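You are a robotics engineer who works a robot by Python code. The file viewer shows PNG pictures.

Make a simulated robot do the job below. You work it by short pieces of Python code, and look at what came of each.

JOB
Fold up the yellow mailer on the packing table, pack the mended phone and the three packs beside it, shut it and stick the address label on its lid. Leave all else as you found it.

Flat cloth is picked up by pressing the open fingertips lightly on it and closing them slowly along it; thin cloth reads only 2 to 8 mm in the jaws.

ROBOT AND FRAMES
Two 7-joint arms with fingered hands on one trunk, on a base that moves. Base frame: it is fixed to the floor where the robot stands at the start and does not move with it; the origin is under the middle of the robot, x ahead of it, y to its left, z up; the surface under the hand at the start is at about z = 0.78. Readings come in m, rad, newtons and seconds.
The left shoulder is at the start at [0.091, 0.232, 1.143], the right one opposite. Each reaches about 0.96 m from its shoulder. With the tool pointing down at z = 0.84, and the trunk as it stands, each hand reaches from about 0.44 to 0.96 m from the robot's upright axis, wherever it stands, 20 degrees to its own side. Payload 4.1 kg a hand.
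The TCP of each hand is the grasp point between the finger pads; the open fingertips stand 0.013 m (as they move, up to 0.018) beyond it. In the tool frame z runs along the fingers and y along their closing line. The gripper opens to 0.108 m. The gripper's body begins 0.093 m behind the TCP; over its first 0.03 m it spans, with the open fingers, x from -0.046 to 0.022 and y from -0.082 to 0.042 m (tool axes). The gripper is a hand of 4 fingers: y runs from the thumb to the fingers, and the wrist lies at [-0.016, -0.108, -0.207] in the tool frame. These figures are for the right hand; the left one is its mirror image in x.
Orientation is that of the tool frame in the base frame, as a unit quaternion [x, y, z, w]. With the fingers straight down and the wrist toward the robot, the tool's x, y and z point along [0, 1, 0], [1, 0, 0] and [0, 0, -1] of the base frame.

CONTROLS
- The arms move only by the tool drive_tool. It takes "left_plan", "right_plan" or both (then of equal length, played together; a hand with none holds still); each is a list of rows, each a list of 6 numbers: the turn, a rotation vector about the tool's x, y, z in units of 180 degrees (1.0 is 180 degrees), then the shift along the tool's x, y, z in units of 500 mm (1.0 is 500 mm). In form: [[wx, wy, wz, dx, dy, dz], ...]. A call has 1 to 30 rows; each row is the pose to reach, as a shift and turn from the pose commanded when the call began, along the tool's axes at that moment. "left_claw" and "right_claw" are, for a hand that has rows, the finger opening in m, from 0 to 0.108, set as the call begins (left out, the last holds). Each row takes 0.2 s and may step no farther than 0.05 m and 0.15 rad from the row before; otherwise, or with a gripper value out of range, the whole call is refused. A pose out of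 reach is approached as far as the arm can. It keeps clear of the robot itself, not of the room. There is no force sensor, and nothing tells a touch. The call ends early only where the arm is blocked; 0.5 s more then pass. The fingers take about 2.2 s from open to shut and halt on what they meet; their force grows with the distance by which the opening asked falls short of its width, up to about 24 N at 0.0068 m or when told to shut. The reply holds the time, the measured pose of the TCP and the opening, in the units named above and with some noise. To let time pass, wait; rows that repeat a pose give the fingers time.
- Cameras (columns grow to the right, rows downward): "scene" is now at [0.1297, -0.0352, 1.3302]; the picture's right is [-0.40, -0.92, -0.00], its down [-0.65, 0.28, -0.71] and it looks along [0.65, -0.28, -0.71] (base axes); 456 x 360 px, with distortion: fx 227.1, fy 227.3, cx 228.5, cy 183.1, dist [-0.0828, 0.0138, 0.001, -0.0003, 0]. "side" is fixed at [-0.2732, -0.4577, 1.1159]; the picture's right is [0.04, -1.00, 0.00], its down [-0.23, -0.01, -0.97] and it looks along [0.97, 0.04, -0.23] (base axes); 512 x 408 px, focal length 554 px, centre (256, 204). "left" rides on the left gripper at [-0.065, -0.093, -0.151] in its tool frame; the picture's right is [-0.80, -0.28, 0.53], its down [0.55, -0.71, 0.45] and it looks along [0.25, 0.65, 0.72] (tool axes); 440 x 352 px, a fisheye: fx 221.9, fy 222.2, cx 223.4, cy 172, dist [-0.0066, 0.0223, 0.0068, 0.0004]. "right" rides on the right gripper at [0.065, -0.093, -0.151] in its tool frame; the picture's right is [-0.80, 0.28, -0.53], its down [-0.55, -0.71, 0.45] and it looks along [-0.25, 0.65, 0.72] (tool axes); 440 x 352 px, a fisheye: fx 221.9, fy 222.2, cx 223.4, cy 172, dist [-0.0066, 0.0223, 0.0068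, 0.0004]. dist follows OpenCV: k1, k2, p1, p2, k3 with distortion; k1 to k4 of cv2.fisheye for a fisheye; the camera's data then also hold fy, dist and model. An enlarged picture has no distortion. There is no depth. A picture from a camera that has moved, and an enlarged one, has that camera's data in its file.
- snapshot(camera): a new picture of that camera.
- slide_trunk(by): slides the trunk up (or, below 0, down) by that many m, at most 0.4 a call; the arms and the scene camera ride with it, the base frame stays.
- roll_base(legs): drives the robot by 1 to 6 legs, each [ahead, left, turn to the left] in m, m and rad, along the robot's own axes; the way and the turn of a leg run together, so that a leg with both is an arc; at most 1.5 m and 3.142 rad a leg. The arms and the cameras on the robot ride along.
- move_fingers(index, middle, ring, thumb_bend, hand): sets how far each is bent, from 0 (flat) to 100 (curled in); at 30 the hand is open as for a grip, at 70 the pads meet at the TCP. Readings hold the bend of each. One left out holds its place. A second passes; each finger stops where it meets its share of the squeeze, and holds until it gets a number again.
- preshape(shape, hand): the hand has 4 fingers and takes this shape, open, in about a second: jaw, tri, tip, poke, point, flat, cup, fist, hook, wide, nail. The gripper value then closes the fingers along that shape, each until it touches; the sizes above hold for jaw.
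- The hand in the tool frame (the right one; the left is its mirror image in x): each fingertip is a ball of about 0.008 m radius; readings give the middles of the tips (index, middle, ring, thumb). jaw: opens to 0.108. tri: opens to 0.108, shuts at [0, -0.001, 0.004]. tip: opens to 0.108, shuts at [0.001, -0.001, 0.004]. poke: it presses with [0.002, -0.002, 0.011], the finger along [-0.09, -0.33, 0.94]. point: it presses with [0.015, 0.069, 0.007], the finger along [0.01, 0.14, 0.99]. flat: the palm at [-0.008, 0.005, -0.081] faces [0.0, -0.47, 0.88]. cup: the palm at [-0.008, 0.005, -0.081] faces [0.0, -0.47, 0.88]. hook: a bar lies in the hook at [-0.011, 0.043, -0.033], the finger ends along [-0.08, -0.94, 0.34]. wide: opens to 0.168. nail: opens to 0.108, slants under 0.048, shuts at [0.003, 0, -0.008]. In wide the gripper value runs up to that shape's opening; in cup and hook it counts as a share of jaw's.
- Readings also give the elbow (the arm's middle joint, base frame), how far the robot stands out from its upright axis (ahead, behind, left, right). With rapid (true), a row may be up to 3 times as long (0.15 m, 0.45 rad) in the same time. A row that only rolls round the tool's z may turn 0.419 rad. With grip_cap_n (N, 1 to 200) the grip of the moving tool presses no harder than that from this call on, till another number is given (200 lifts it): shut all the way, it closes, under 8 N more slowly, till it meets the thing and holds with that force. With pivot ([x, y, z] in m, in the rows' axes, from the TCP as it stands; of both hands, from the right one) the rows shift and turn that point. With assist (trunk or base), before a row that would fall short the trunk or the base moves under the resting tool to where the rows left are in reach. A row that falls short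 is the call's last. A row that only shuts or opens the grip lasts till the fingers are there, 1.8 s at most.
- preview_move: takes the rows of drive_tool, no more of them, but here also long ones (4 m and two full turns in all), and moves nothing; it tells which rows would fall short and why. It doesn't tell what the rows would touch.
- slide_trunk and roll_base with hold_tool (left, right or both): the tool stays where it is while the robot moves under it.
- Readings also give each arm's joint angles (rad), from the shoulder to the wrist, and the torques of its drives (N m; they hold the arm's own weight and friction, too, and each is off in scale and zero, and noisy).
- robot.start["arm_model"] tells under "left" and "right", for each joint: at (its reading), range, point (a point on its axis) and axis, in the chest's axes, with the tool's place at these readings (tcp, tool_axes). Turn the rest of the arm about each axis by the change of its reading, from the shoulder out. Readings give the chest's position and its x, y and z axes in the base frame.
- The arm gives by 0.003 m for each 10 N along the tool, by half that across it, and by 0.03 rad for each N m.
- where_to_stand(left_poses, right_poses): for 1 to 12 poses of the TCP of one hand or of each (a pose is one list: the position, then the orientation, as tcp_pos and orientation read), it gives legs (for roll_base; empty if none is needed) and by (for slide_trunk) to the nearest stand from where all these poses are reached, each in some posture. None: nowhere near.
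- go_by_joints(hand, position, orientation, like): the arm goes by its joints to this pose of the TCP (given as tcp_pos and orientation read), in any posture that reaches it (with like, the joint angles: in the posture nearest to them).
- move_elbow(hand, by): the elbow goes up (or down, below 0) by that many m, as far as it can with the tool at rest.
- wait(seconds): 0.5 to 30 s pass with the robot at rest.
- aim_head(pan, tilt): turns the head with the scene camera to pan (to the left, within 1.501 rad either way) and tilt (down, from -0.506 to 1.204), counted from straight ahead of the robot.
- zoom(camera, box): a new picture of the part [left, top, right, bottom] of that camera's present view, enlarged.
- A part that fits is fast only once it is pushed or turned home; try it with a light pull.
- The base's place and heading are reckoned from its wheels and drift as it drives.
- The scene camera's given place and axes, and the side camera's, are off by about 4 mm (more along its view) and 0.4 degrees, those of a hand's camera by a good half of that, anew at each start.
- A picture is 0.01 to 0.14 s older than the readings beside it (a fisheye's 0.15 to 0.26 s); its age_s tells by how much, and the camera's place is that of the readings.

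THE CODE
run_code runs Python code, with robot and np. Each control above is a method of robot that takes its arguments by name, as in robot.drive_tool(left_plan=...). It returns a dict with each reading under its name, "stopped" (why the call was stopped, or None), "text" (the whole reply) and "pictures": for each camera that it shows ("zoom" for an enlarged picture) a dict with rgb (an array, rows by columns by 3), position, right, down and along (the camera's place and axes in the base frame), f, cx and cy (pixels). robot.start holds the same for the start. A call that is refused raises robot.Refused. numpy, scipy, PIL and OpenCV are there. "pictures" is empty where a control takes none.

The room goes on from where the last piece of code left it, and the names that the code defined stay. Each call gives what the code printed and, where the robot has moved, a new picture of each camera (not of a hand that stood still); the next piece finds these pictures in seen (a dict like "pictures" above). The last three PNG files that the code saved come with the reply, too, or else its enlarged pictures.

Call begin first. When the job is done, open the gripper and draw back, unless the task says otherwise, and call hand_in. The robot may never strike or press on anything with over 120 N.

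Request:
begin()

```text
The code runs in /workdir/runs/start0.
time_s: 0.0
left_tcp_pos: [0.5603, -0.038, 1.0484]
left_orientation: [0.708, 0.707, -0.001, -0.002]
left_opening: 0.1079
left_shape: jaw
left_bend: [30.0, 30.0, 30.0, 30.0]
left_fingertips: [[-0.0095, 0.061, 0.0041], [0.0102, 0.0618, 0.0038], [0.0283, 0.0614, 0.0005], [0.0077, -0.061, 0.0015]]
left_joint angles: [1.751, 0.663, -1.169, 1.777, -1.918, 1.625, -1.684]
left_joint torques: [22.28, 4.84, 12.59, -2.64, -0.27, -0.03, 0.28]
left_elbow: [0.4507, 0.31, 1.2504]
right_tcp_pos: [0.4776, -0.5014, 1.0732]
right_orientation: [0.707, 0.707, 0.0, -0.001]
right_opening: 0.108
right_shape: jaw
right_bend: [30.0, 30.0, 30.0, 30.0]
right_fingertips: [[0.0089, 0.0613, 0.0043], [-0.0098, 0.0625, 0.0045], [-0.028, 0.062, 0.0005], [-0.0072, -0.0612, 0.0018]]
right_joint angles: [0.129, 2.564, -0.703, 2.005, -0.141, 0.365, 2.426]
right_joint torques: [6.21, 12.72, 5.47, -5.76, 1.1, -0.35, 0.05]
right_elbow: [0.0672, -0.4652, 1.4292]
trunk travel left (down, up): [-0.625, 0.315]
robot x, y, heading: [0.0015, -0.0005, 0.004]
stands out: [0.643, 0.289, 0.369, 0.625]
chest position: [0.0033, -0.0015, 1.1183]
chest axes: [[1.0, 0.0, -0.0033], [0.0, 1.0, 0.0016], [0.0033, -0.0016, 1.0]]
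head pan, tilt: [-0.414, 0.784]
at 0 s; pictures: scene, right, left, side
```

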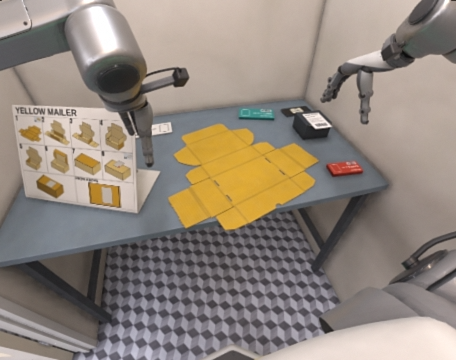

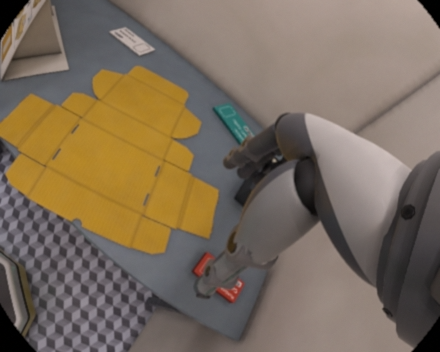

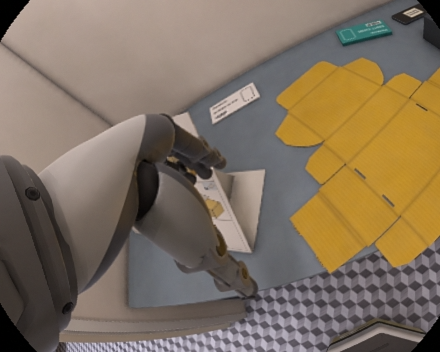

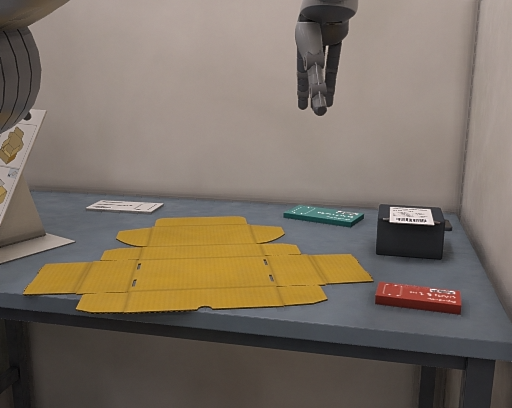

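```python
import time, os
from PIL import Image
print(robot.start.keys())
print(robot.start['arm_model'])
r=robot.zoom(camera='scene', box=[5,95,155,220])
print(r['text'])
print({k:v for k,v in r['pictures']['zoom'].items() if k!='rgb'}, r['pictures']['zoom']['rgb'].shape)
r=robot.zoom(camera='scene', box=[150,100,330,240])
r=robot.zoom(camera='scene', box=[230,90,380,190])
```

```text
dict_keys(['stopped', 'text', 'time_s', 'left_tcp_pos', 'left_orientation', 'left_opening', 'left_shape', 'left_bend', 'left_fingertips', 'left_joint angles', 'left_joint torques', 'left_elbow', 'right_tcp_pos', 'right_orientation', 'right_opening', 'right_shape', 'right_bend', 'right_fingertips', 'right_joint angles', 'right_joint torques', 'right_elbow', 'trunk travel left (down, up)', 'robot x, y, heading', 'stands out', 'chest position', 'chest axes', 'head pan, tilt', 'pictures', 'arm_model'])
{'left': {'at': [1.75144, 0.66253, -1.16867, 1.77657, -1.91794, 1.6249, -1.68372], 'range': [[-1.15192, 2.96706], [-0.40143, 2.56563], [-2.56563, 2.56563], [0.03491, 2.51327], [-2.86234, 2.86234], [-2.00713, 2.00713], [-3.00197, 3.00197]], 'point': [[0.0663, 0.1675, 0.0002], [0.0876, 0.2335, 0.0247], [0.1932, 0.2668, 0.0555], [0.4474, 0.3144, 0.1327], [0.4834, 0.2124, 0.1541], [0.4447, -0.0177, 0.1403], [0.4781, -0.0178, 0.0966]], 'axis': [[0.001, -0.9558, -0.294], [-0.1827, -0.2892, 0.9397], [-0.9189, -0.2897, -0.2678], [0.305, -0.091, -0.948], [-0.0572, 0.9919, -0.1136], [0.7901, 0.1145, 0.6022], [-0.6063, 0.0016, 0.7952]], 'slides': [False, False, False, False, False, False, False], 'tcp': [0.5541, -0.0344, -0.066], 'tool_axes': [[-0.0004, 1.0, -0.0023], [1.0, 0.0004, 0.0056], [0.0056, -0.0023, -1.0]]}, 'right': {'at': [0.12846, 2.56354, -0.70372, 2.00469, -0.14067, 0.36425, 2.42636], 'range':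 [[-1.15192, 2.96706], [-0.40143, 2.56563], [-2.56563, 2.56563], [0.03491, 2.51327], [-2.86234, 2.86234], [-2.00713, 2.00713], [-3.00197, 3.00197]], 'point': [[0.0663, -0.1638, 0.0008], [0.0691, -0.2374, 0.0011], [0.0594, -0.3001, 0.0968], [0.0626, -0.4628, 0.3121], [0.1535, -0.5101, 0.2714], [0.3627, -0.5135, 0.1671], [0.396, -0.5136, 0.1233]], 'axis': [[-0.001, -0.9549, 0.2971], [-0.9914, -0.038, -0.1255], [-0.0845, -0.5466, 0.8331], [0.5649, 0.6625, 0.4919], [0.7803, -0.2349, -0.5796], [0.5217, 0.7556, 0.3961], [0.6062, -0.0017, -0.7953]], 'slides': [False, False, False, False, False, False, False], 'tcp': [0.4721, -0.4978, -0.0393], 'tool_axes': [[0.0002, 1.0, -0.002], [1.0, -0.0002, 0.0055], [0.0055, -0.002, -1.0]]}}
2.64 times; it has an f, cx and cy of its own
{'position': array([ 0.1297, -0.0352,  1.3302]), 'right': array([-4.020e-01, -9.156e-01, -2.000e-04]), 'down': array([-0.6487,  0.285 , -0.7056]), 'along': array([ 0.6461, -0.2836, -0.7086]), 'f': 599.1, 'cx': 648.4, 'cy': 255.0, 'age_s': 0.069} (360, 456, 3)
at 0 s; pictures: 002_zoom.png, 003_zoom.png, 004_zoom.png
```

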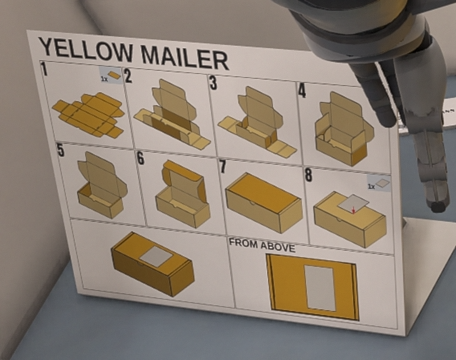

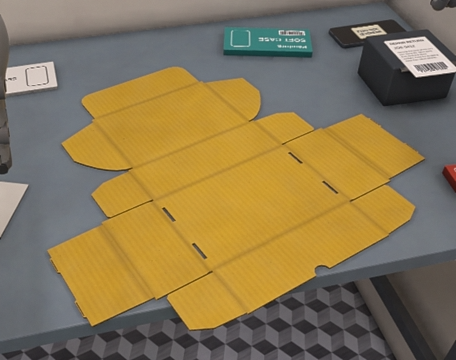

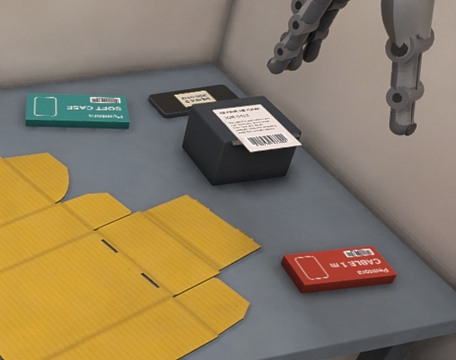

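```python
def save(img,name,scale=1):
    im=Image.fromarray(np.asarray(img).astype(np.uint8))
    if scale!=1: im=im.resize((int(im.width*scale),int(im.height*scale)),Image.LANCZOS)
    im.save(name)
r=robot.zoom(camera='scene', box=[10,110,82,167]); save(r['pictures']['zoom']['rgb'],'a.png',2)
r=robot.zoom(camera='scene', box=[68,112,140,169]); save(r['pictures']['zoom']['rgb'],'b.png',2)
r=robot.zoom(camera='scene', box=[70,150,145,212]); save(r['pictures']['zoom']['rgb'],'c.png',2)
```

```text
at 0 s; pictures: a.png, b.png, c.png
```

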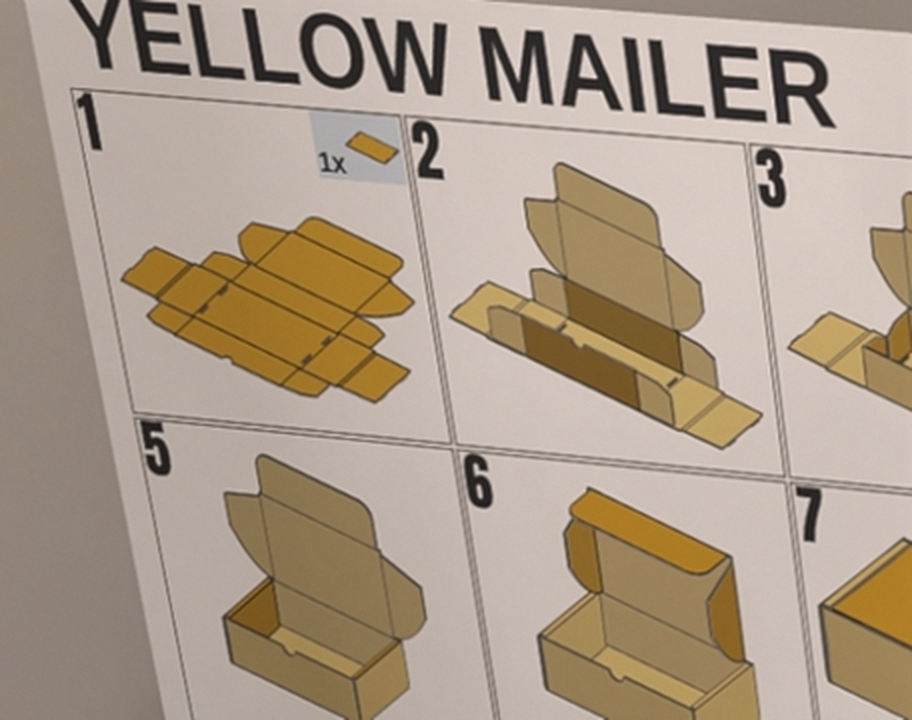

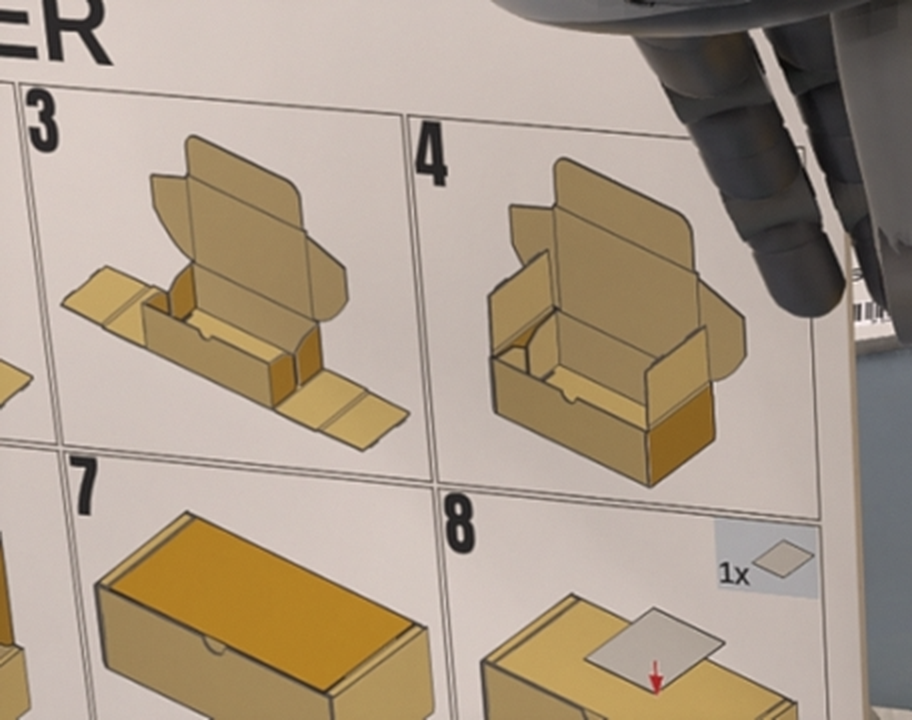

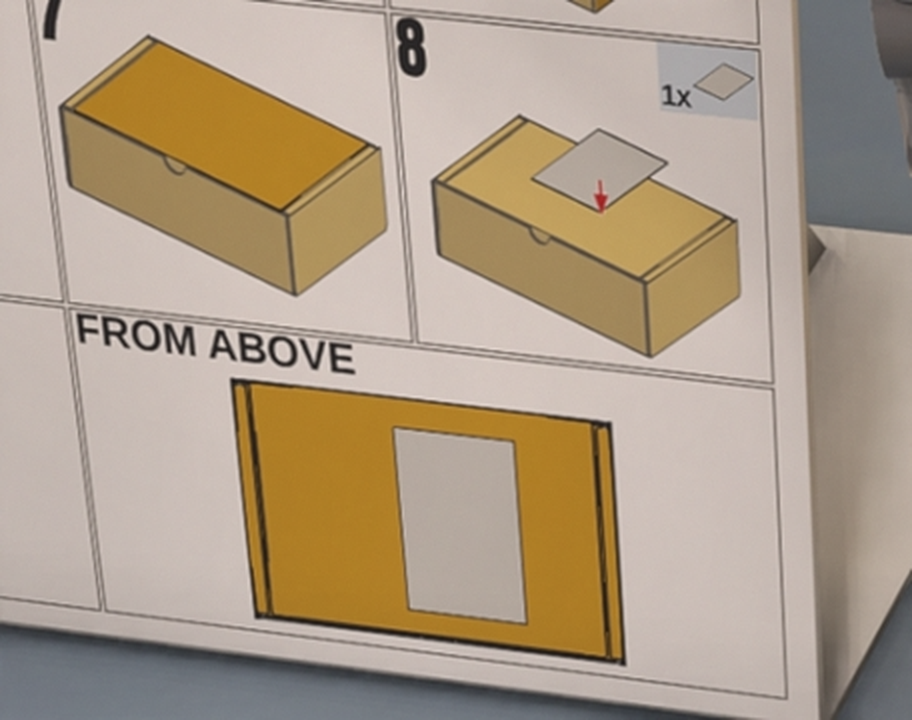

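```python
import cv2
from scipy.spatial.transform import Rotation as Rot
for k,p in robot.start['pictures'].items():
    print(k,{a:b for a,b in p.items() if a!='rgb'},p['rgb'].shape)
def proj(p,P):
    P=np.asarray(P,float); sh=P.shape[:-1]; P=P.reshape(-1,3)
    d=P-np.asarray(p['position'])
    x=d@np.asarray(p['right']); y=d@np.asarray(p['down']); z=d@np.asarray(p['along'])
    fx=p['f']; fy=p.get('fy',fx); dist=p.get('dist',None); model=p.get('model',None)
    if dist is None or model is None:
        u=x/z; v=y/z
    elif 'fish' in str(model):
        r=np.hypot(x,y)+1e-12; th=np.arctan2(r,z); k=dist
        td=th*(1+k[0]*th**2+k[1]*th**4+k[2]*th**6+k[3]*th**8)
        u=x/r*td; v=y/r*td
    else:
        a=x/z;b=y/z;r2=a*a+b*b;k1,k2,p1,p2,k3=dist
        s=1+k1*r2+k2*r2**2+k3*r2**3
        u=a*s+2*p1*a*b+p2*(r2+2*a*a); v=b*s+p1*(r2+2*b*b)+2*p2*a*b
    uv=np.stack([fx*u+p['cx'],fy*v+p['cy']],-1)
    if not(model is not None and 'fish' in str(model)): uv[z<=0.01]=-1e4
    return uv.reshape(sh+(2,))
def ray(p,uv):
    fx=p['f']; fy=p.get('fy',fx); dist=p.get('dist',None); model=p.get('model',None)
    u=(uv[0]-p['cx'])/fx; v=(uv[1]-p['cy'])/fy
    if dist is None or model is None: d=np.array([u,v,1.])
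    elif 'fish' in str(model):
        td=np.hypot(u,v)+1e-12; th=td;k=dist
        for i in range(30): th=td/(1+k[0]*th**2+k[1]*th**4+k[2]*th**6+k[3]*th**8)
        d=np.array([u/td*np.sin(th),v/td*np.sin(th),np.cos(th)])
    else:
        q=cv2.undistortPointsIter(np.array([[[u,v]]]),np.eye(3),np.array(dist,float),None,None,(3,100,1e-10))[0,0]
        d=np.array([q[0],q[1],1.])
    w=d[0]*np.asarray(p['right'])+d[1]*np.asarray(p['down'])+d[2]*np.asarray(p['along'])
    return np.asarray(p['position'],float),w/np.linalg.norm(w)
def onz(p,uv,z=0.78):
    o,w=ray(p,uv); return o+w*(z-o[2])/w[2]
def tri(*obs):
    A=np.zeros((3,3));b=np.zeros(3);rs=[]
    for p,uv in obs:
        o,w=ray(p,uv);M=np.eye(3)-np.outer(w,w);A+=M;b+=M@o;rs.append((o,M))
    X=np.linalg.solve(A,b); return X,[round(float(np.linalg.norm(M@(X-o))),4) for o,M in rs]
def ortho(p,x0,x1,y0,y1,z=0.78,res=0.001,grid=0.05):
    xs=np.arange(x1,x0,-res); ys=np.arange(y1,y0,-res)
    X,Y=np.meshgrid(xs,ys,indexing='ij')
    uv=proj(p,np.stack([X,Y,np.full_like(X,z)],-1)).astype(np.float32)
    im=cv2.remap(np.ascontiguousarray(p['rgb']),uv[...,0],uv[...,1],cv2.INTER_CUBIC)
    if grid:
        ov=im.copy()
        for gx in np.arange(np.ceil(x0/grid)*grid,x1,grid):
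            r_=int(round((x1-gx)/res)); cv2.line(ov,(0,r_),(im.shape[1],r_),(255,255,255),1); cv2.putText(im,'%.2f'%gx,(2,r_-2),0,0.4,(255,0,0),1);cv2.putText(ov,'%.2f'%gx,(2,r_-2),0,0.4,(255,0,0),1)
        for gy in np.arange(np.ceil(y0/grid)*grid,y1,grid):
            c_=int(round((y1-gy)/res)); cv2.line(ov,(c_,0),(c_,im.shape[0]),(255,255,255),1); cv2.putText(im,'%.2f'%gy,(c_+2,12),0,0.4,(255,0,0),1);cv2.putText(ov,'%.2f'%gy,(c_+2,12),0,0.4,(255,0,0),1)
        im=cv2.addWeighted(im,0.75,ov,0.25,0)
    return im
S0=robot.start['pictures']
zz=robot.zoom(camera='scene', box=[140,80,400,260])['pictures']['zoom']
save(ortho(zz,0.3,1.0,-0.85,0.25),'a.png')
save(ortho(S0['right'],0.3,1.0,-0.85,0.25),'b.png')
save(ortho(S0['left'],0.3,1.0,-0.85,0.25),'c.png')
```

```text
scene {'position': array([ 0.1297, -0.0352,  1.3302]), 'right': array([-4.020e-01, -9.156e-01, -2.000e-04]), 'down': array([-0.6487,  0.285 , -0.7056]), 'along': array([ 0.6461, -0.2836, -0.7086]), 'f': 227.1, 'cx': 228.5, 'cy': 183.1, 'fy': 227.3, 'dist': array([-0.0828,  0.0138,  0.001 , -0.0003,  0.    ]), 'model': 'radial', 'age_s': 0.069} (360, 456, 3)
right {'position': array([ 0.3859, -0.4388,  1.2251]), 'right': array([ 0.2832, -0.7977,  0.5324]), 'down': array([-0.7058, -0.5492, -0.4475]), 'along': array([ 0.6493, -0.2491, -0.7185]), 'f': 221.9, 'cx': 223.4, 'cy': 172.0, 'fy': 222.2, 'dist': array([-0.0066,  0.0223,  0.0068,  0.0004]), 'model': 'fisheye', 'age_s': 0.202} (352, 440, 3)
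left {'position': array([ 0.4681, -0.1033,  1.1992]), 'right': array([-0.282 , -0.7984, -0.532 ]), 'down': array([-0.7079,  0.5474, -0.4463]), 'along': array([ 0.6475,  0.2508, -0.7195]), 'f': 221.9, 'cx': 223.4, 'cy': 172.0, 'fy': 222.2, 'dist': array([-0.0066,  0.0223,  0.0068,  0.0004]), 'model': 'fisheye', 'age_s': 0.231} (352, 440, 3)
side {'position': array([-0.2732, -0.4577,  1.1159]), 'right': array([ 0.0437, -0.999 ,  0.    ]), 'down': array([-0.2299, -0.0101, -0.9732]), 'along': array([ 0.9722,  0.0426, -0.2301]), 'f': 554.1, 'cx': 256.0, 'cy': 204.0, 'age_s': 0.092} (408, 512, 3)
at 0 s; pictures: a.png, b.png, c.png
```

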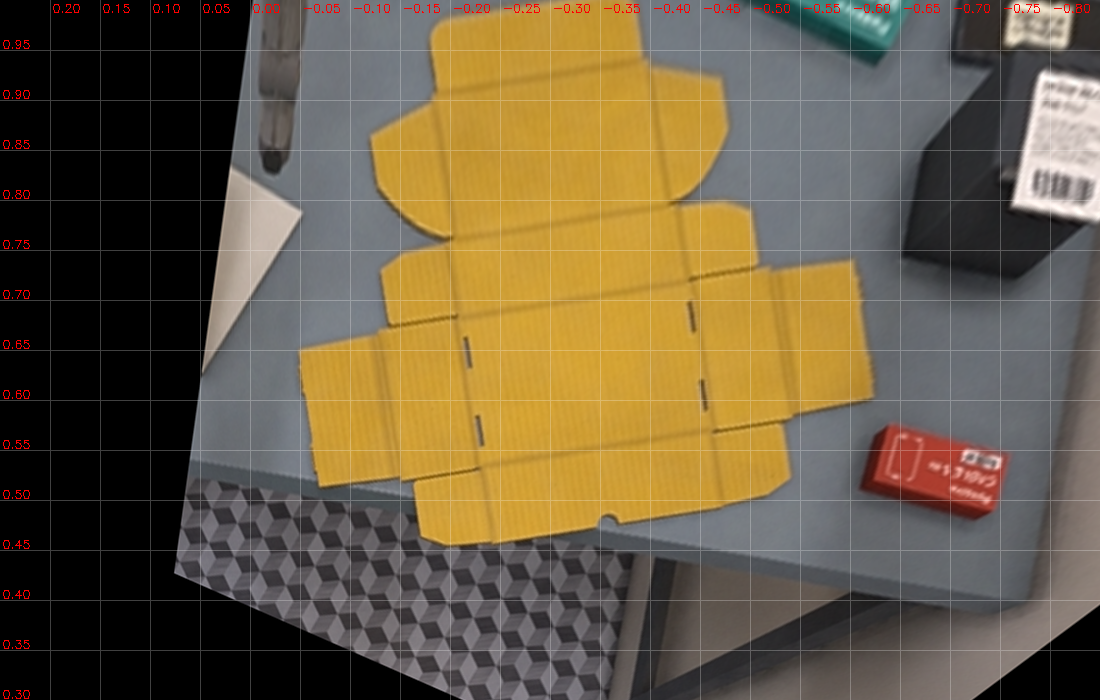

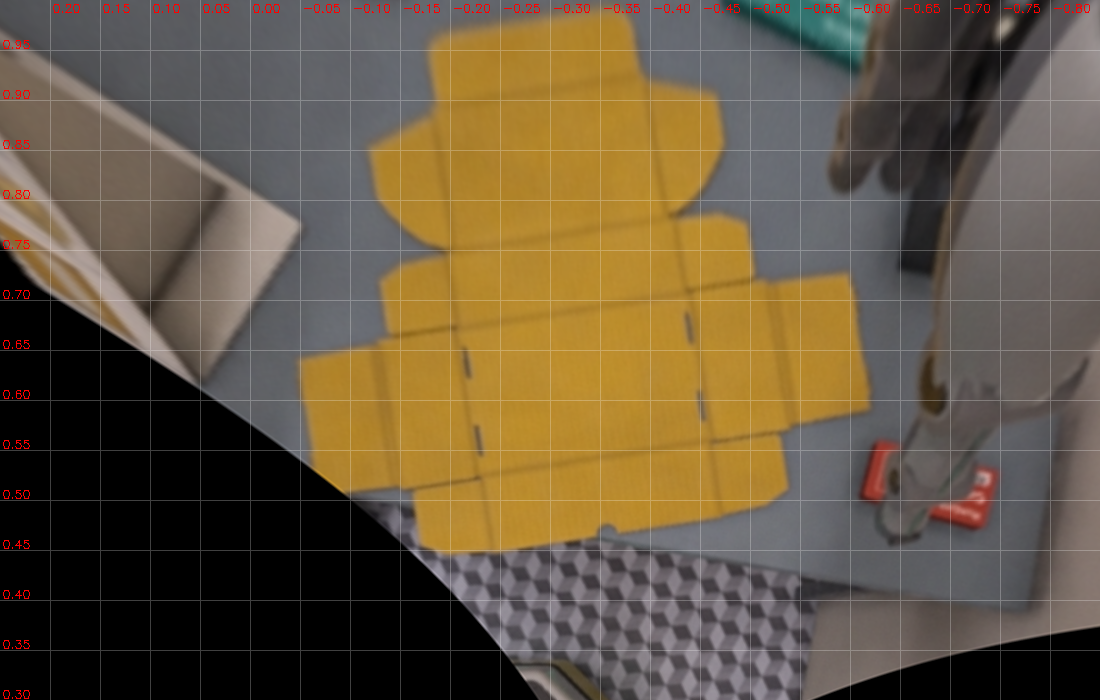

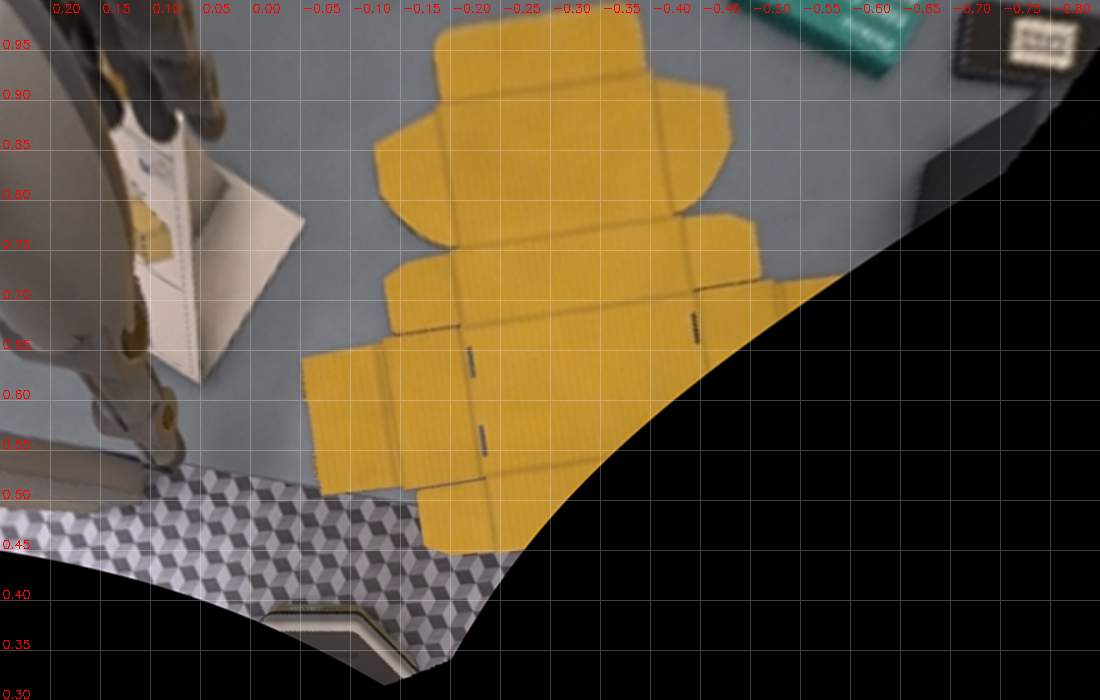

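```python
zs1=robot.zoom(camera='side', box=[10,200,200,340])['pictures']['zoom']; save(zs1['rgb'],'a.png',2)
zs2=robot.zoom(camera='side', box=[200,200,390,340])['pictures']['zoom']; save(zs2['rgb'],'b.png',2)
zs3=robot.zoom(camera='side', box=[350,180,480,280])['pictures']['zoom']; save(zs3['rgb'],'c.png',2)
```

```text
at 0 s; pictures: a.png, b.png, c.png
```

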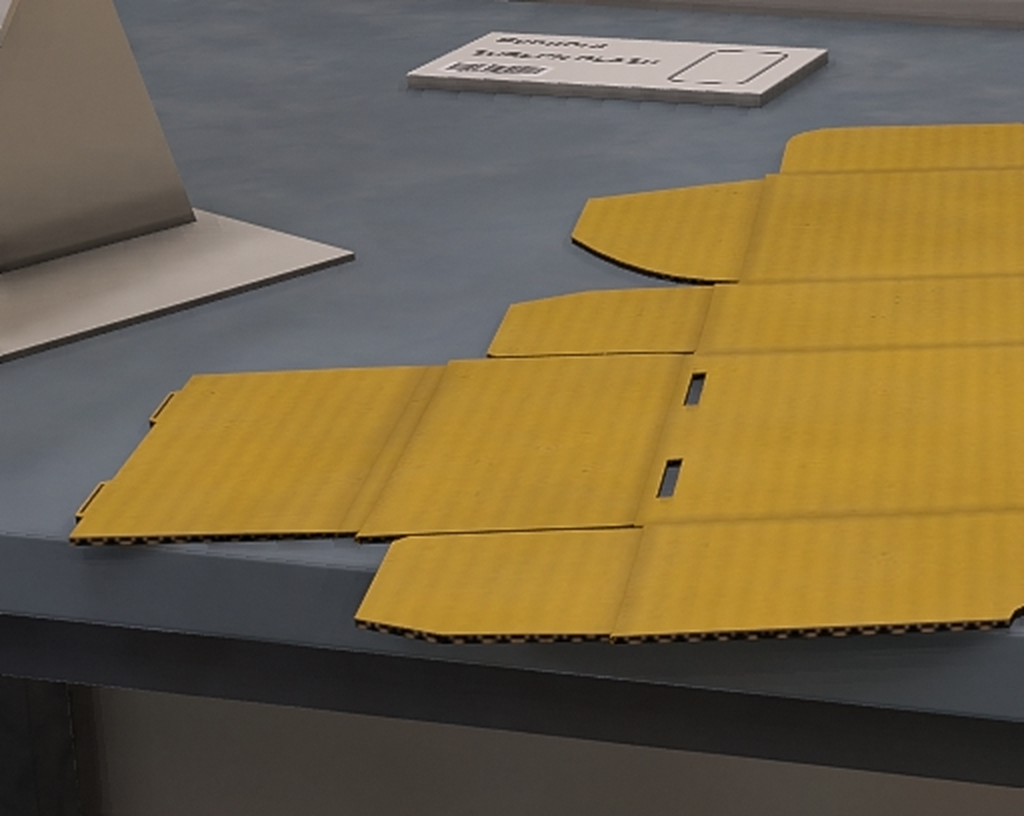

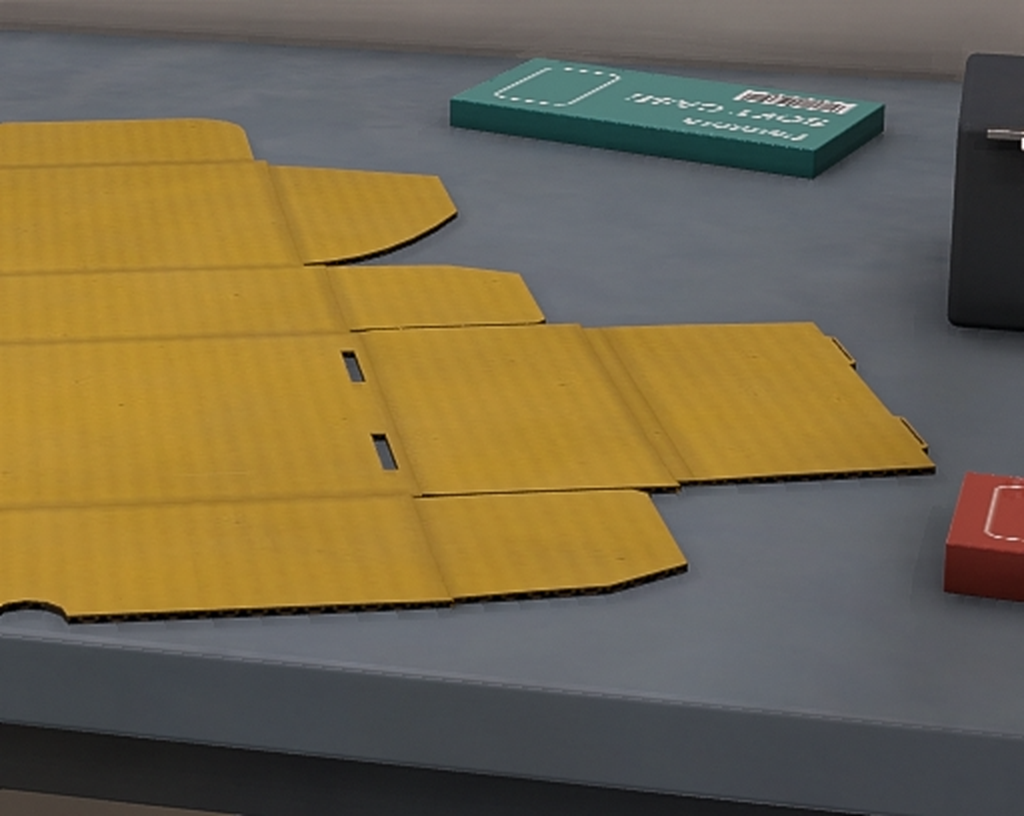

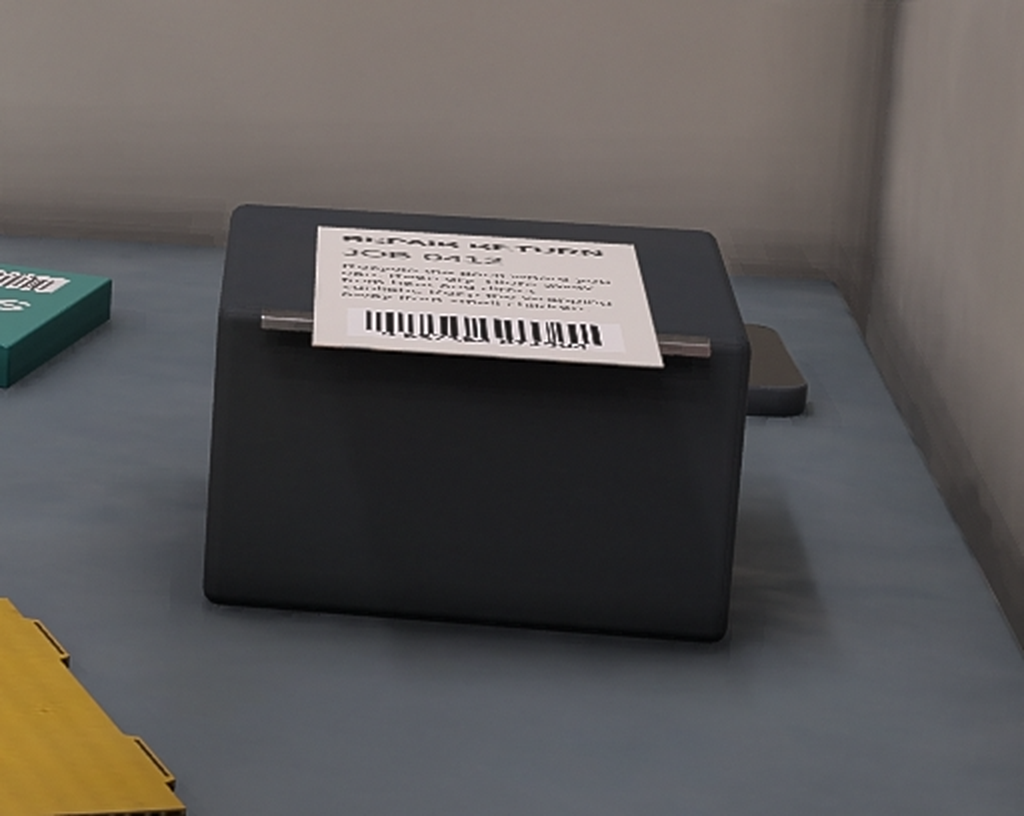

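```python
ims=[]
for pan,tilt in [(0.7,0.7),(0,1.15),(-1.2,0.8),(-0.45,0.6)]:
    r=robot.aim_head(pan=pan,tilt=tilt)
    p=r['pictures'].get('scene') or robot.snapshot(camera='scene')['pictures']['scene']
    ims.append(p['rgb'])
print(r['text'])
save(np.vstack([np.hstack(ims[:2]),np.hstack(ims[2:])]),'a.png',1.3)
zz=robot.zoom(camera='scene', box=[120,120,400,280])['pictures']['zoom']
save(ortho(zz,0.35,1.25,-1.0,0.25),'b.png')
```

```text
time_s: 6.5
left_tcp_pos: [0.5605, -0.0382, 1.0486]
left_orientation: [0.708, 0.707, -0.001, -0.002]
left_opening: 0.1079
left_shape: jaw
left_bend: [30.0, 30.0, 30.0, 30.0]
left_fingertips: [[-0.0095, 0.061, 0.0041], [0.0102, 0.0618, 0.0038], [0.0283, 0.0614, 0.0005], [0.0077, -0.061, 0.0015]]
left_joint angles: [1.752, 0.661, -1.169, 1.775, -1.916, 1.625, -1.686]
left_joint torques: [22.24, 4.65, 12.64, -2.43, -0.27, -0.07, 0.28]
left_elbow: [0.452, 0.3118, 1.2517]
right_tcp_pos: [0.4771, -0.5017, 1.0729]
right_orientation: [0.707, 0.707, 0.0, -0.001]
right_opening: 0.108
right_shape: jaw
right_bend: [30.0, 30.0, 30.0, 30.0]
right_fingertips: [[0.0089, 0.0613, 0.0043], [-0.0098, 0.0625, 0.0045], [-0.028, 0.062, 0.0005], [-0.0072, -0.0612, 0.0018]]
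right_joint angles: [0.129, 2.562, -0.705, 2.005, -0.141, 0.365, 2.426]
right_joint torques: [6.06, 12.56, 4.92, -5.52, 1.06, -0.36, 0.09]
right_elbow: [0.0672, -0.4652, 1.4292]
trunk travel left (down, up): [-0.625, 0.315]
robot x, y, heading: [0.0015, -0.0005, 0.004]
stands out: [0.643, 0.289, 0.369, 0.626]
chest position: [0.0033, -0.0015, 1.1183]
chest axes: [[1.0, 0.0, -0.0033], [0.0, 1.0, 0.0017], [0.0033, -0.0017, 1.0]]
head pan, tilt: [-0.452, 0.599]
at 7 s; pictures: scene, side, a.png, b.png
```

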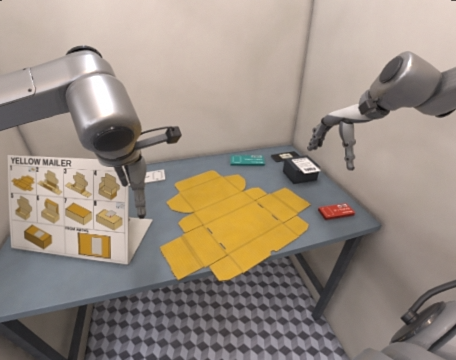

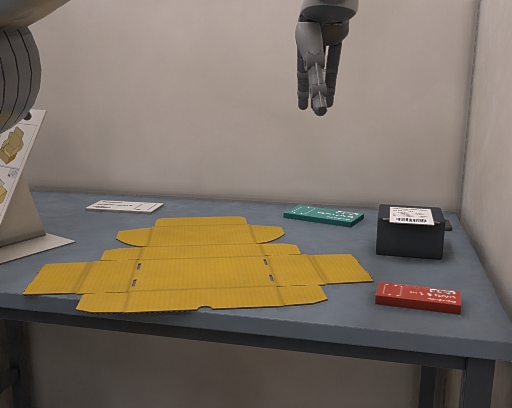

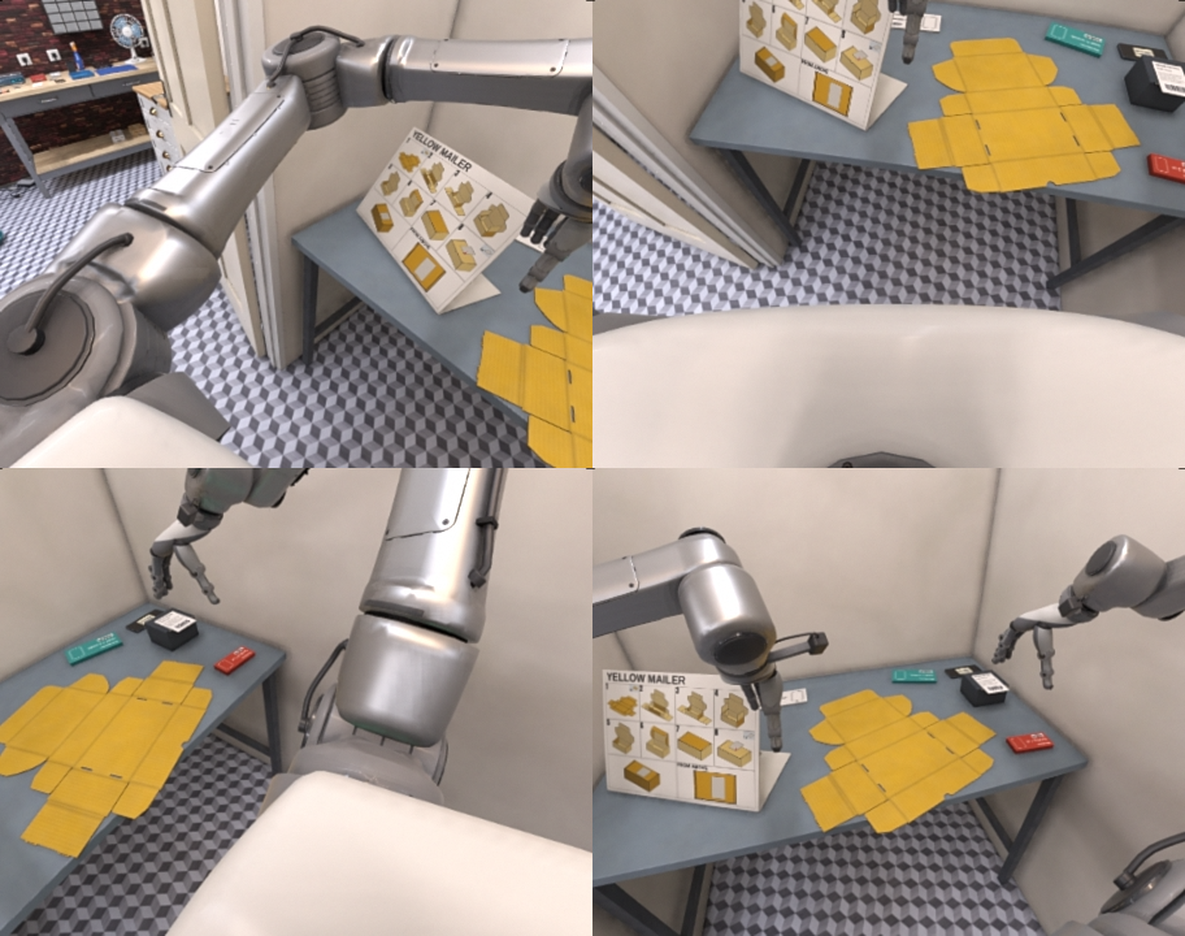

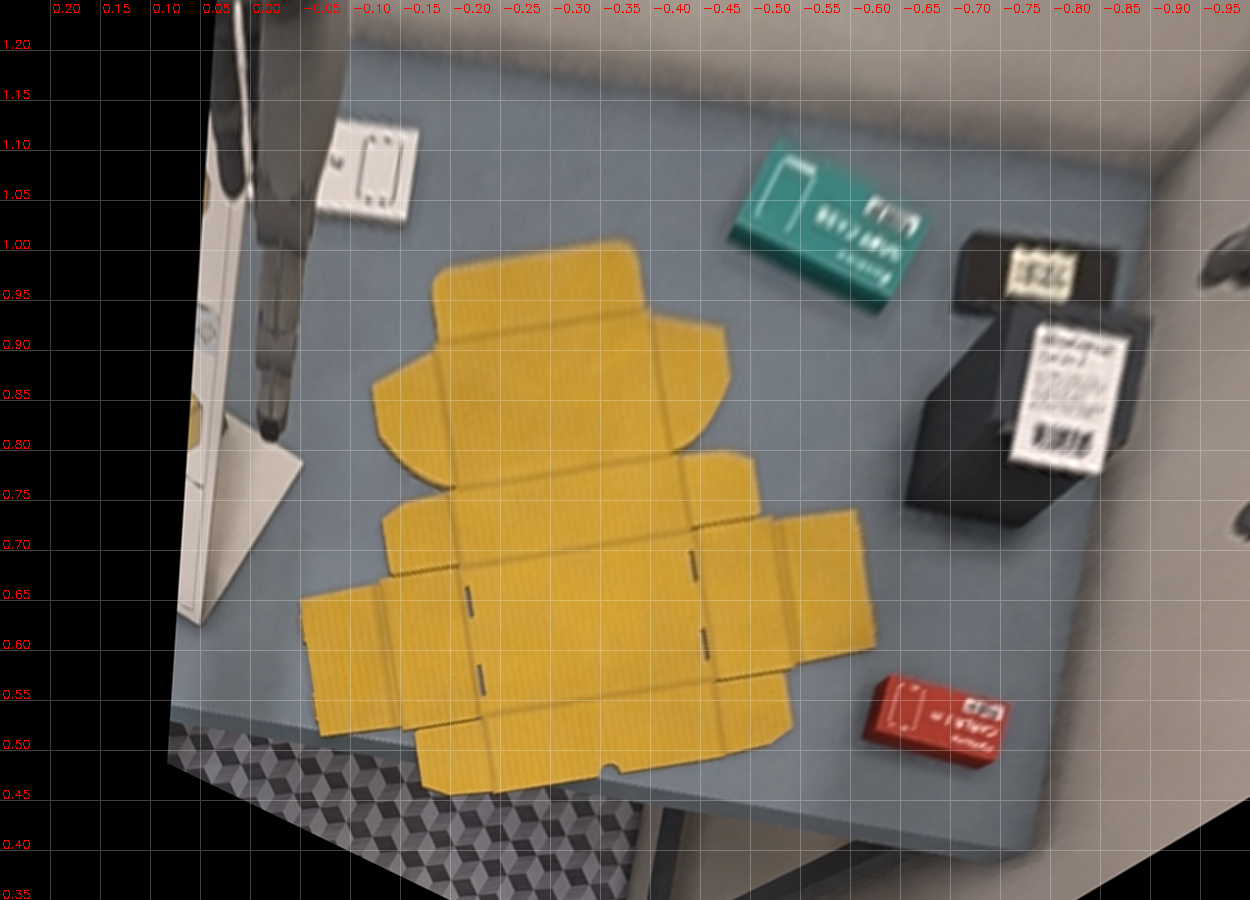

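```python
lib = r'''
import numpy as np, cv2
from scipy.spatial.transform import Rotation as Rot, Slerp
from scipy.optimize import least_squares
AM=robot.start['arm_model']
ST={'r':robot.start}
CMD={}
def meas(h,r=None):
    r=r or ST['r']; return np.array(r[h+'_tcp_pos'],float), Rot.from_quat(r[h+'_orientation']).as_matrix()
def sync(h=None):
    for k in ([h] if h else ['left','right']): CMD[k]=meas(k)
def upd(r):
    if 'left_tcp_pos' in r: ST['r']=r
    if r.get('stopped'): print('STOPPED:',r['stopped'])
    return r
def Rz(a): return Rot.from_euler('z',a,degrees=True).as_matrix()
def Ry(a): return Rot.from_euler('y',a,degrees=True).as_matrix()
def Rx(a): return Rot.from_euler('x',a,degrees=True).as_matrix()
R0=np.array([[0,1,0],[1,0,0],[0,0,-1.]])
def ori(yaw=0,pitch=0,roll=0):
    # yaw: heading of tool +y (thumb->fingers); pitch>0: fingers point toward that heading; roll>0: fingers point to the left of it
    return Rz(yaw)@Rx(roll)@Ry(-pitch)@R0
def fk(h,q):
    m=AM[h]; Rm=np.eye(3); t=np.zeros(3); pts=[];axs=[]
    for i in range(7):
        p=np.array(m['point'][i]); a=np.array(m['axis'][i]); a=a/np.linalg.norm(a)
        pts.append(Rm@p+t); axs.append(Rm@a)
        Ri=Rot.from_rotvec(a*(q[i]-m['at'][i])).as_matrix()
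        t=Rm@(p-Ri@p)+t; Rm=Rm@Ri
    return Rm@np.array(m['tcp'])+t, Rm@np.array(m['tool_axes']).T, np.array(pts), np.array(axs)
def chest(r=None):
    r=r or ST['r']; return np.array(r['chest position'],float), np.array(r['chest axes'],float).T
def armpts(h,q=None,ch=None):
    q=ST['r'][h+'_joint angles'] if q is None else q
    c,C=ch or chest(); p,Rm,pts,_=fk(h,q)
    return np.vstack([pts,p])@C.T+c
def ik(h,pos,Rt,q0,ch=None,it=60):
    c,C=ch or chest(); pt=C.T@(np.asarray(pos)-c); Rt=C.T@Rt
    q=np.array(q0,float); lo,hi=np.array(AM[h]['range']).T
    for i in range(it):
        p,Rm,pts,axs=fk(h,q)
        U,_,Vt=np.linalg.svd(Rt@Rm.T)
        e=np.r_[pt-p,0.3*Rot.from_matrix(U@Vt).as_rotvec()]
        if np.linalg.norm(e)<3e-4: break
        J=np.vstack([np.cross(axs,p-pts).T,0.3*axs.T])
        dq=J.T@np.linalg.solve(J@J.T+1e-3*np.eye(6),e)
        act=((q<=lo+0.021)&(dq<0))|((q>=hi-0.021)&(dq>0))
        if act.any():
            J[:,act]=0; dq=J.T@np.linalg.solve(J@J.T+1e-3*np.eye(6),e)
        dq*=min(1,0.35/(np.abs(dq).max()+1e-9))
        q=np.clip(q+dq,lo+0.02,hi-0.02)
    return q,np.linalg.norm(e)
TO=np.array([0.385,-0.78]); TX=np.array([0.985,-0.171]); TY=np.array([0.171,0.985])
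def tab(P): P=np.asarray(P)[...,:2]-TO; return np.stack([P@TX,P@TY],-1)
def interp(a,b,n):
    (p0,Ra),(p1,Rb)=a,b; rv=Rot.from_matrix(Ra.T@Rb).as_rotvec()
    return [(p0+(p1-p0)*s/n, Ra@Rot.from_rotvec(rv*s/n).as_matrix()) for s in range(1,n+1)]
def nsteps(a,b,v,w):
    return max(1,int(np.ceil(np.linalg.norm(b[0]-a[0])/v-1e-6)),int(np.ceil(Rot.from_matrix(a[1].T@b[1]).magnitude()/w-1e-6)))
def rows_for(h,poses):
    p0,Ra=CMD[h]
    return [list(map(float,np.r_[Rot.from_matrix(Ra.T@Rb).as_rotvec()/np.pi, Ra.T@(p-p0)/0.5])) for p,Rb in poses]
def play(left=None,right=None,lc=None,rc=None,**kw):
    n=len(left or right); r=None
    for i in range(0,n,30):
        a=dict(kw)
        if left: a['left_plan']=rows_for('left',left[i:i+30])
        if right: a['right_plan']=rows_for('right',right[i:i+30])
        if i==0 and lc is not None: a['left_claw']=float(lc)
        if i==0 and rc is not None: a['right_claw']=float(rc)
        r=upd(robot.drive_tool(**a))
        if left: CMD['left']=left[i:i+30][-1]
        if right: CMD['right']=right[i:i+30][-1]
        bad=bool(r.get('stopped'))
        for h,pl in (('left',left),('right',right)):
            if pl:
                p,Rm=meas(h); e=np.linalg.norm(p-CMD[h][0]); ea=Rot.from_matrix(Rm.T@CMD[h][1]).magnitude()
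                if bad or e>0.012 or ea>0.1:
                    print('  %s off by %.4f m %.3f rad; resync'%(h,e,ea)); sync(h); bad=True
        if bad:
            print(r['text'][:700]); raise RuntimeError('move did not complete')
    return r
def path(h,wps,v=0.03,w=0.12):
    cur=CMD[h]; out=[]
    for p,Rm in wps:
        nx=(cur[0] if p is None else np.array(p,float), cur[1] if Rm is None else Rm)
        out+=interp(cur,nx,nsteps(cur,nx,v,w)); cur=nx
    return out
def go(h,p=None,Rm=None,v=0.03,w=0.12,claw=None,**kw): return gos(h,[(p,Rm)],v,w,claw,**kw)
def gos(h,wps,v=0.03,w=0.12,claw=None,**kw):
    pl=path(h,wps,v,w)
    return play(left=pl,lc=claw,**kw) if h=='left' else play(right=pl,rc=claw,**kw)
def go2(L,Rr,v=0.03,w=0.12,lc=None,rc=None,**kw):
    pl=[];pr=[];cl=CMD['left'];cr=CMD['right']
    for (p,A),(q,B) in zip(L,Rr):
        nl=(cl[0] if p is None else np.array(p,float), cl[1] if A is None else A)
        nr=(cr[0] if q is None else np.array(q,float), cr[1] if B is None else B)
        n=max(nsteps(cl,nl,v,w),nsteps(cr,nr,v,w)); pl+=interp(cl,nl,n); pr+=interp(cr,nr,n); cl,cr=nl,nr
    return play(left=pl,right=pr,lc=lc,rc=rc,**kw)
def rel(h,d,**kw): return go(h,CMD[h][0]+np.array(d,float),**kw)
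def prev(h,wps):
    pl=path(h,wps,0.045,0.14)
    if len(pl)>30: pl=[pl[int(i)] for i in np.linspace(0,len(pl)-1,30)]
    return robot.preview_move(**{h+'_plan':rows_for(h,pl)})['text']
def tips(h):
    p,Rm=meas(h); return np.array(ST['r'][h+'_fingertips'])@Rm.T+p
def stat():
    r=ST['r']
    for h in ('left','right'):
        p,Rm=meas(h); A=armpts(h)
        print(h,np.round(p,4),'err mm',np.round((p-CMD[h][0])*1e3,1),'rot',np.round(np.degrees(Rot.from_matrix(Rm@CMD[h][1].T).as_rotvec()),1),'open',r[h+'_opening'],r[h+'_shape'],'q',np.round(r[h+'_joint angles'],2),'elb',np.round(r[h+'_elbow'],2),'wall %.2f'%tab(A)[:,1].min())
def snap(c): return robot.snapshot(camera=c)['pictures'][c]
def zoomat(c,P,half=0.1,p=None):
    p=p or snap(c); P=np.array(P,float); uv=proj(p,P); d=np.linalg.norm(P-p['position']); H,W=p['rgb'].shape[:2]
    hw=max(half/d*p['f'],W/12); hh=hw*H/W
    cx=np.clip(uv[0],hw,W-hw); cy=np.clip(uv[1],hh,H-hh)
    return robot.zoom(camera=c,box=[int(max(0,cx-hw)),int(max(0,cy-hh)),int(min(W,cx+hw)),int(min(H,cy+hh))])['pictures']['zoom']
'''
open('lib1.py','w').write(lib); exec(lib)
np.set_printoptions(precision=4,suppress=True,linewidth=200)
upd(robot.wait(seconds=0.5)); sync(); stat()
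for h in ('left','right'): print(armpts(h))
z=zoomat('scene',[0.46,-0.50,1.15],0.15); save(z['rgb'],'a.png',2)
z=zoomat('side',[0.46,-0.50,1.12],0.1); save(z['rgb'],'b.png',1.5)
```

```text
left [ 0.5605 -0.0382  1.0486] err mm [0. 0. 0.] rot [0. 0. 0.] open 0.1079 jaw q [ 1.75  0.66 -1.17  1.78 -1.92  1.62 -1.69] elb [0.45 0.31 1.25] wall 0.76
right [ 0.4771 -0.5017  1.0729] err mm [0. 0. 0.] rot [0. 0. 0.] open 0.108 jaw q [ 0.13  2.56 -0.7   2.   -0.14  0.36  2.43] elb [ 0.07 -0.47  1.43] wall 0.22
[[ 0.0696  0.166   1.1185]
 [ 0.091   0.232   1.1431]
 [ 0.1967  0.265   1.1736]
 [ 0.4513  0.3121  1.2501]
 [ 0.4873  0.21    1.2712]
 [ 0.4485 -0.02    1.2572]
 [ 0.4817 -0.0201  1.2133]
 [ 0.5568 -0.0363  1.0503]]
[[ 0.0696 -0.1653  1.1186]
 [ 0.0724 -0.2389  1.1188]
 [ 0.063  -0.3019  1.2143]
 [ 0.0669 -0.4653  1.4291]
 [ 0.1576 -0.5125  1.3879]
 [ 0.3664 -0.5157  1.2828]
 [ 0.3995 -0.5156  1.2388]
 [ 0.4749 -0.4993  1.0759]]
at 7 s; pictures: scene, side, a.png, b.png
```

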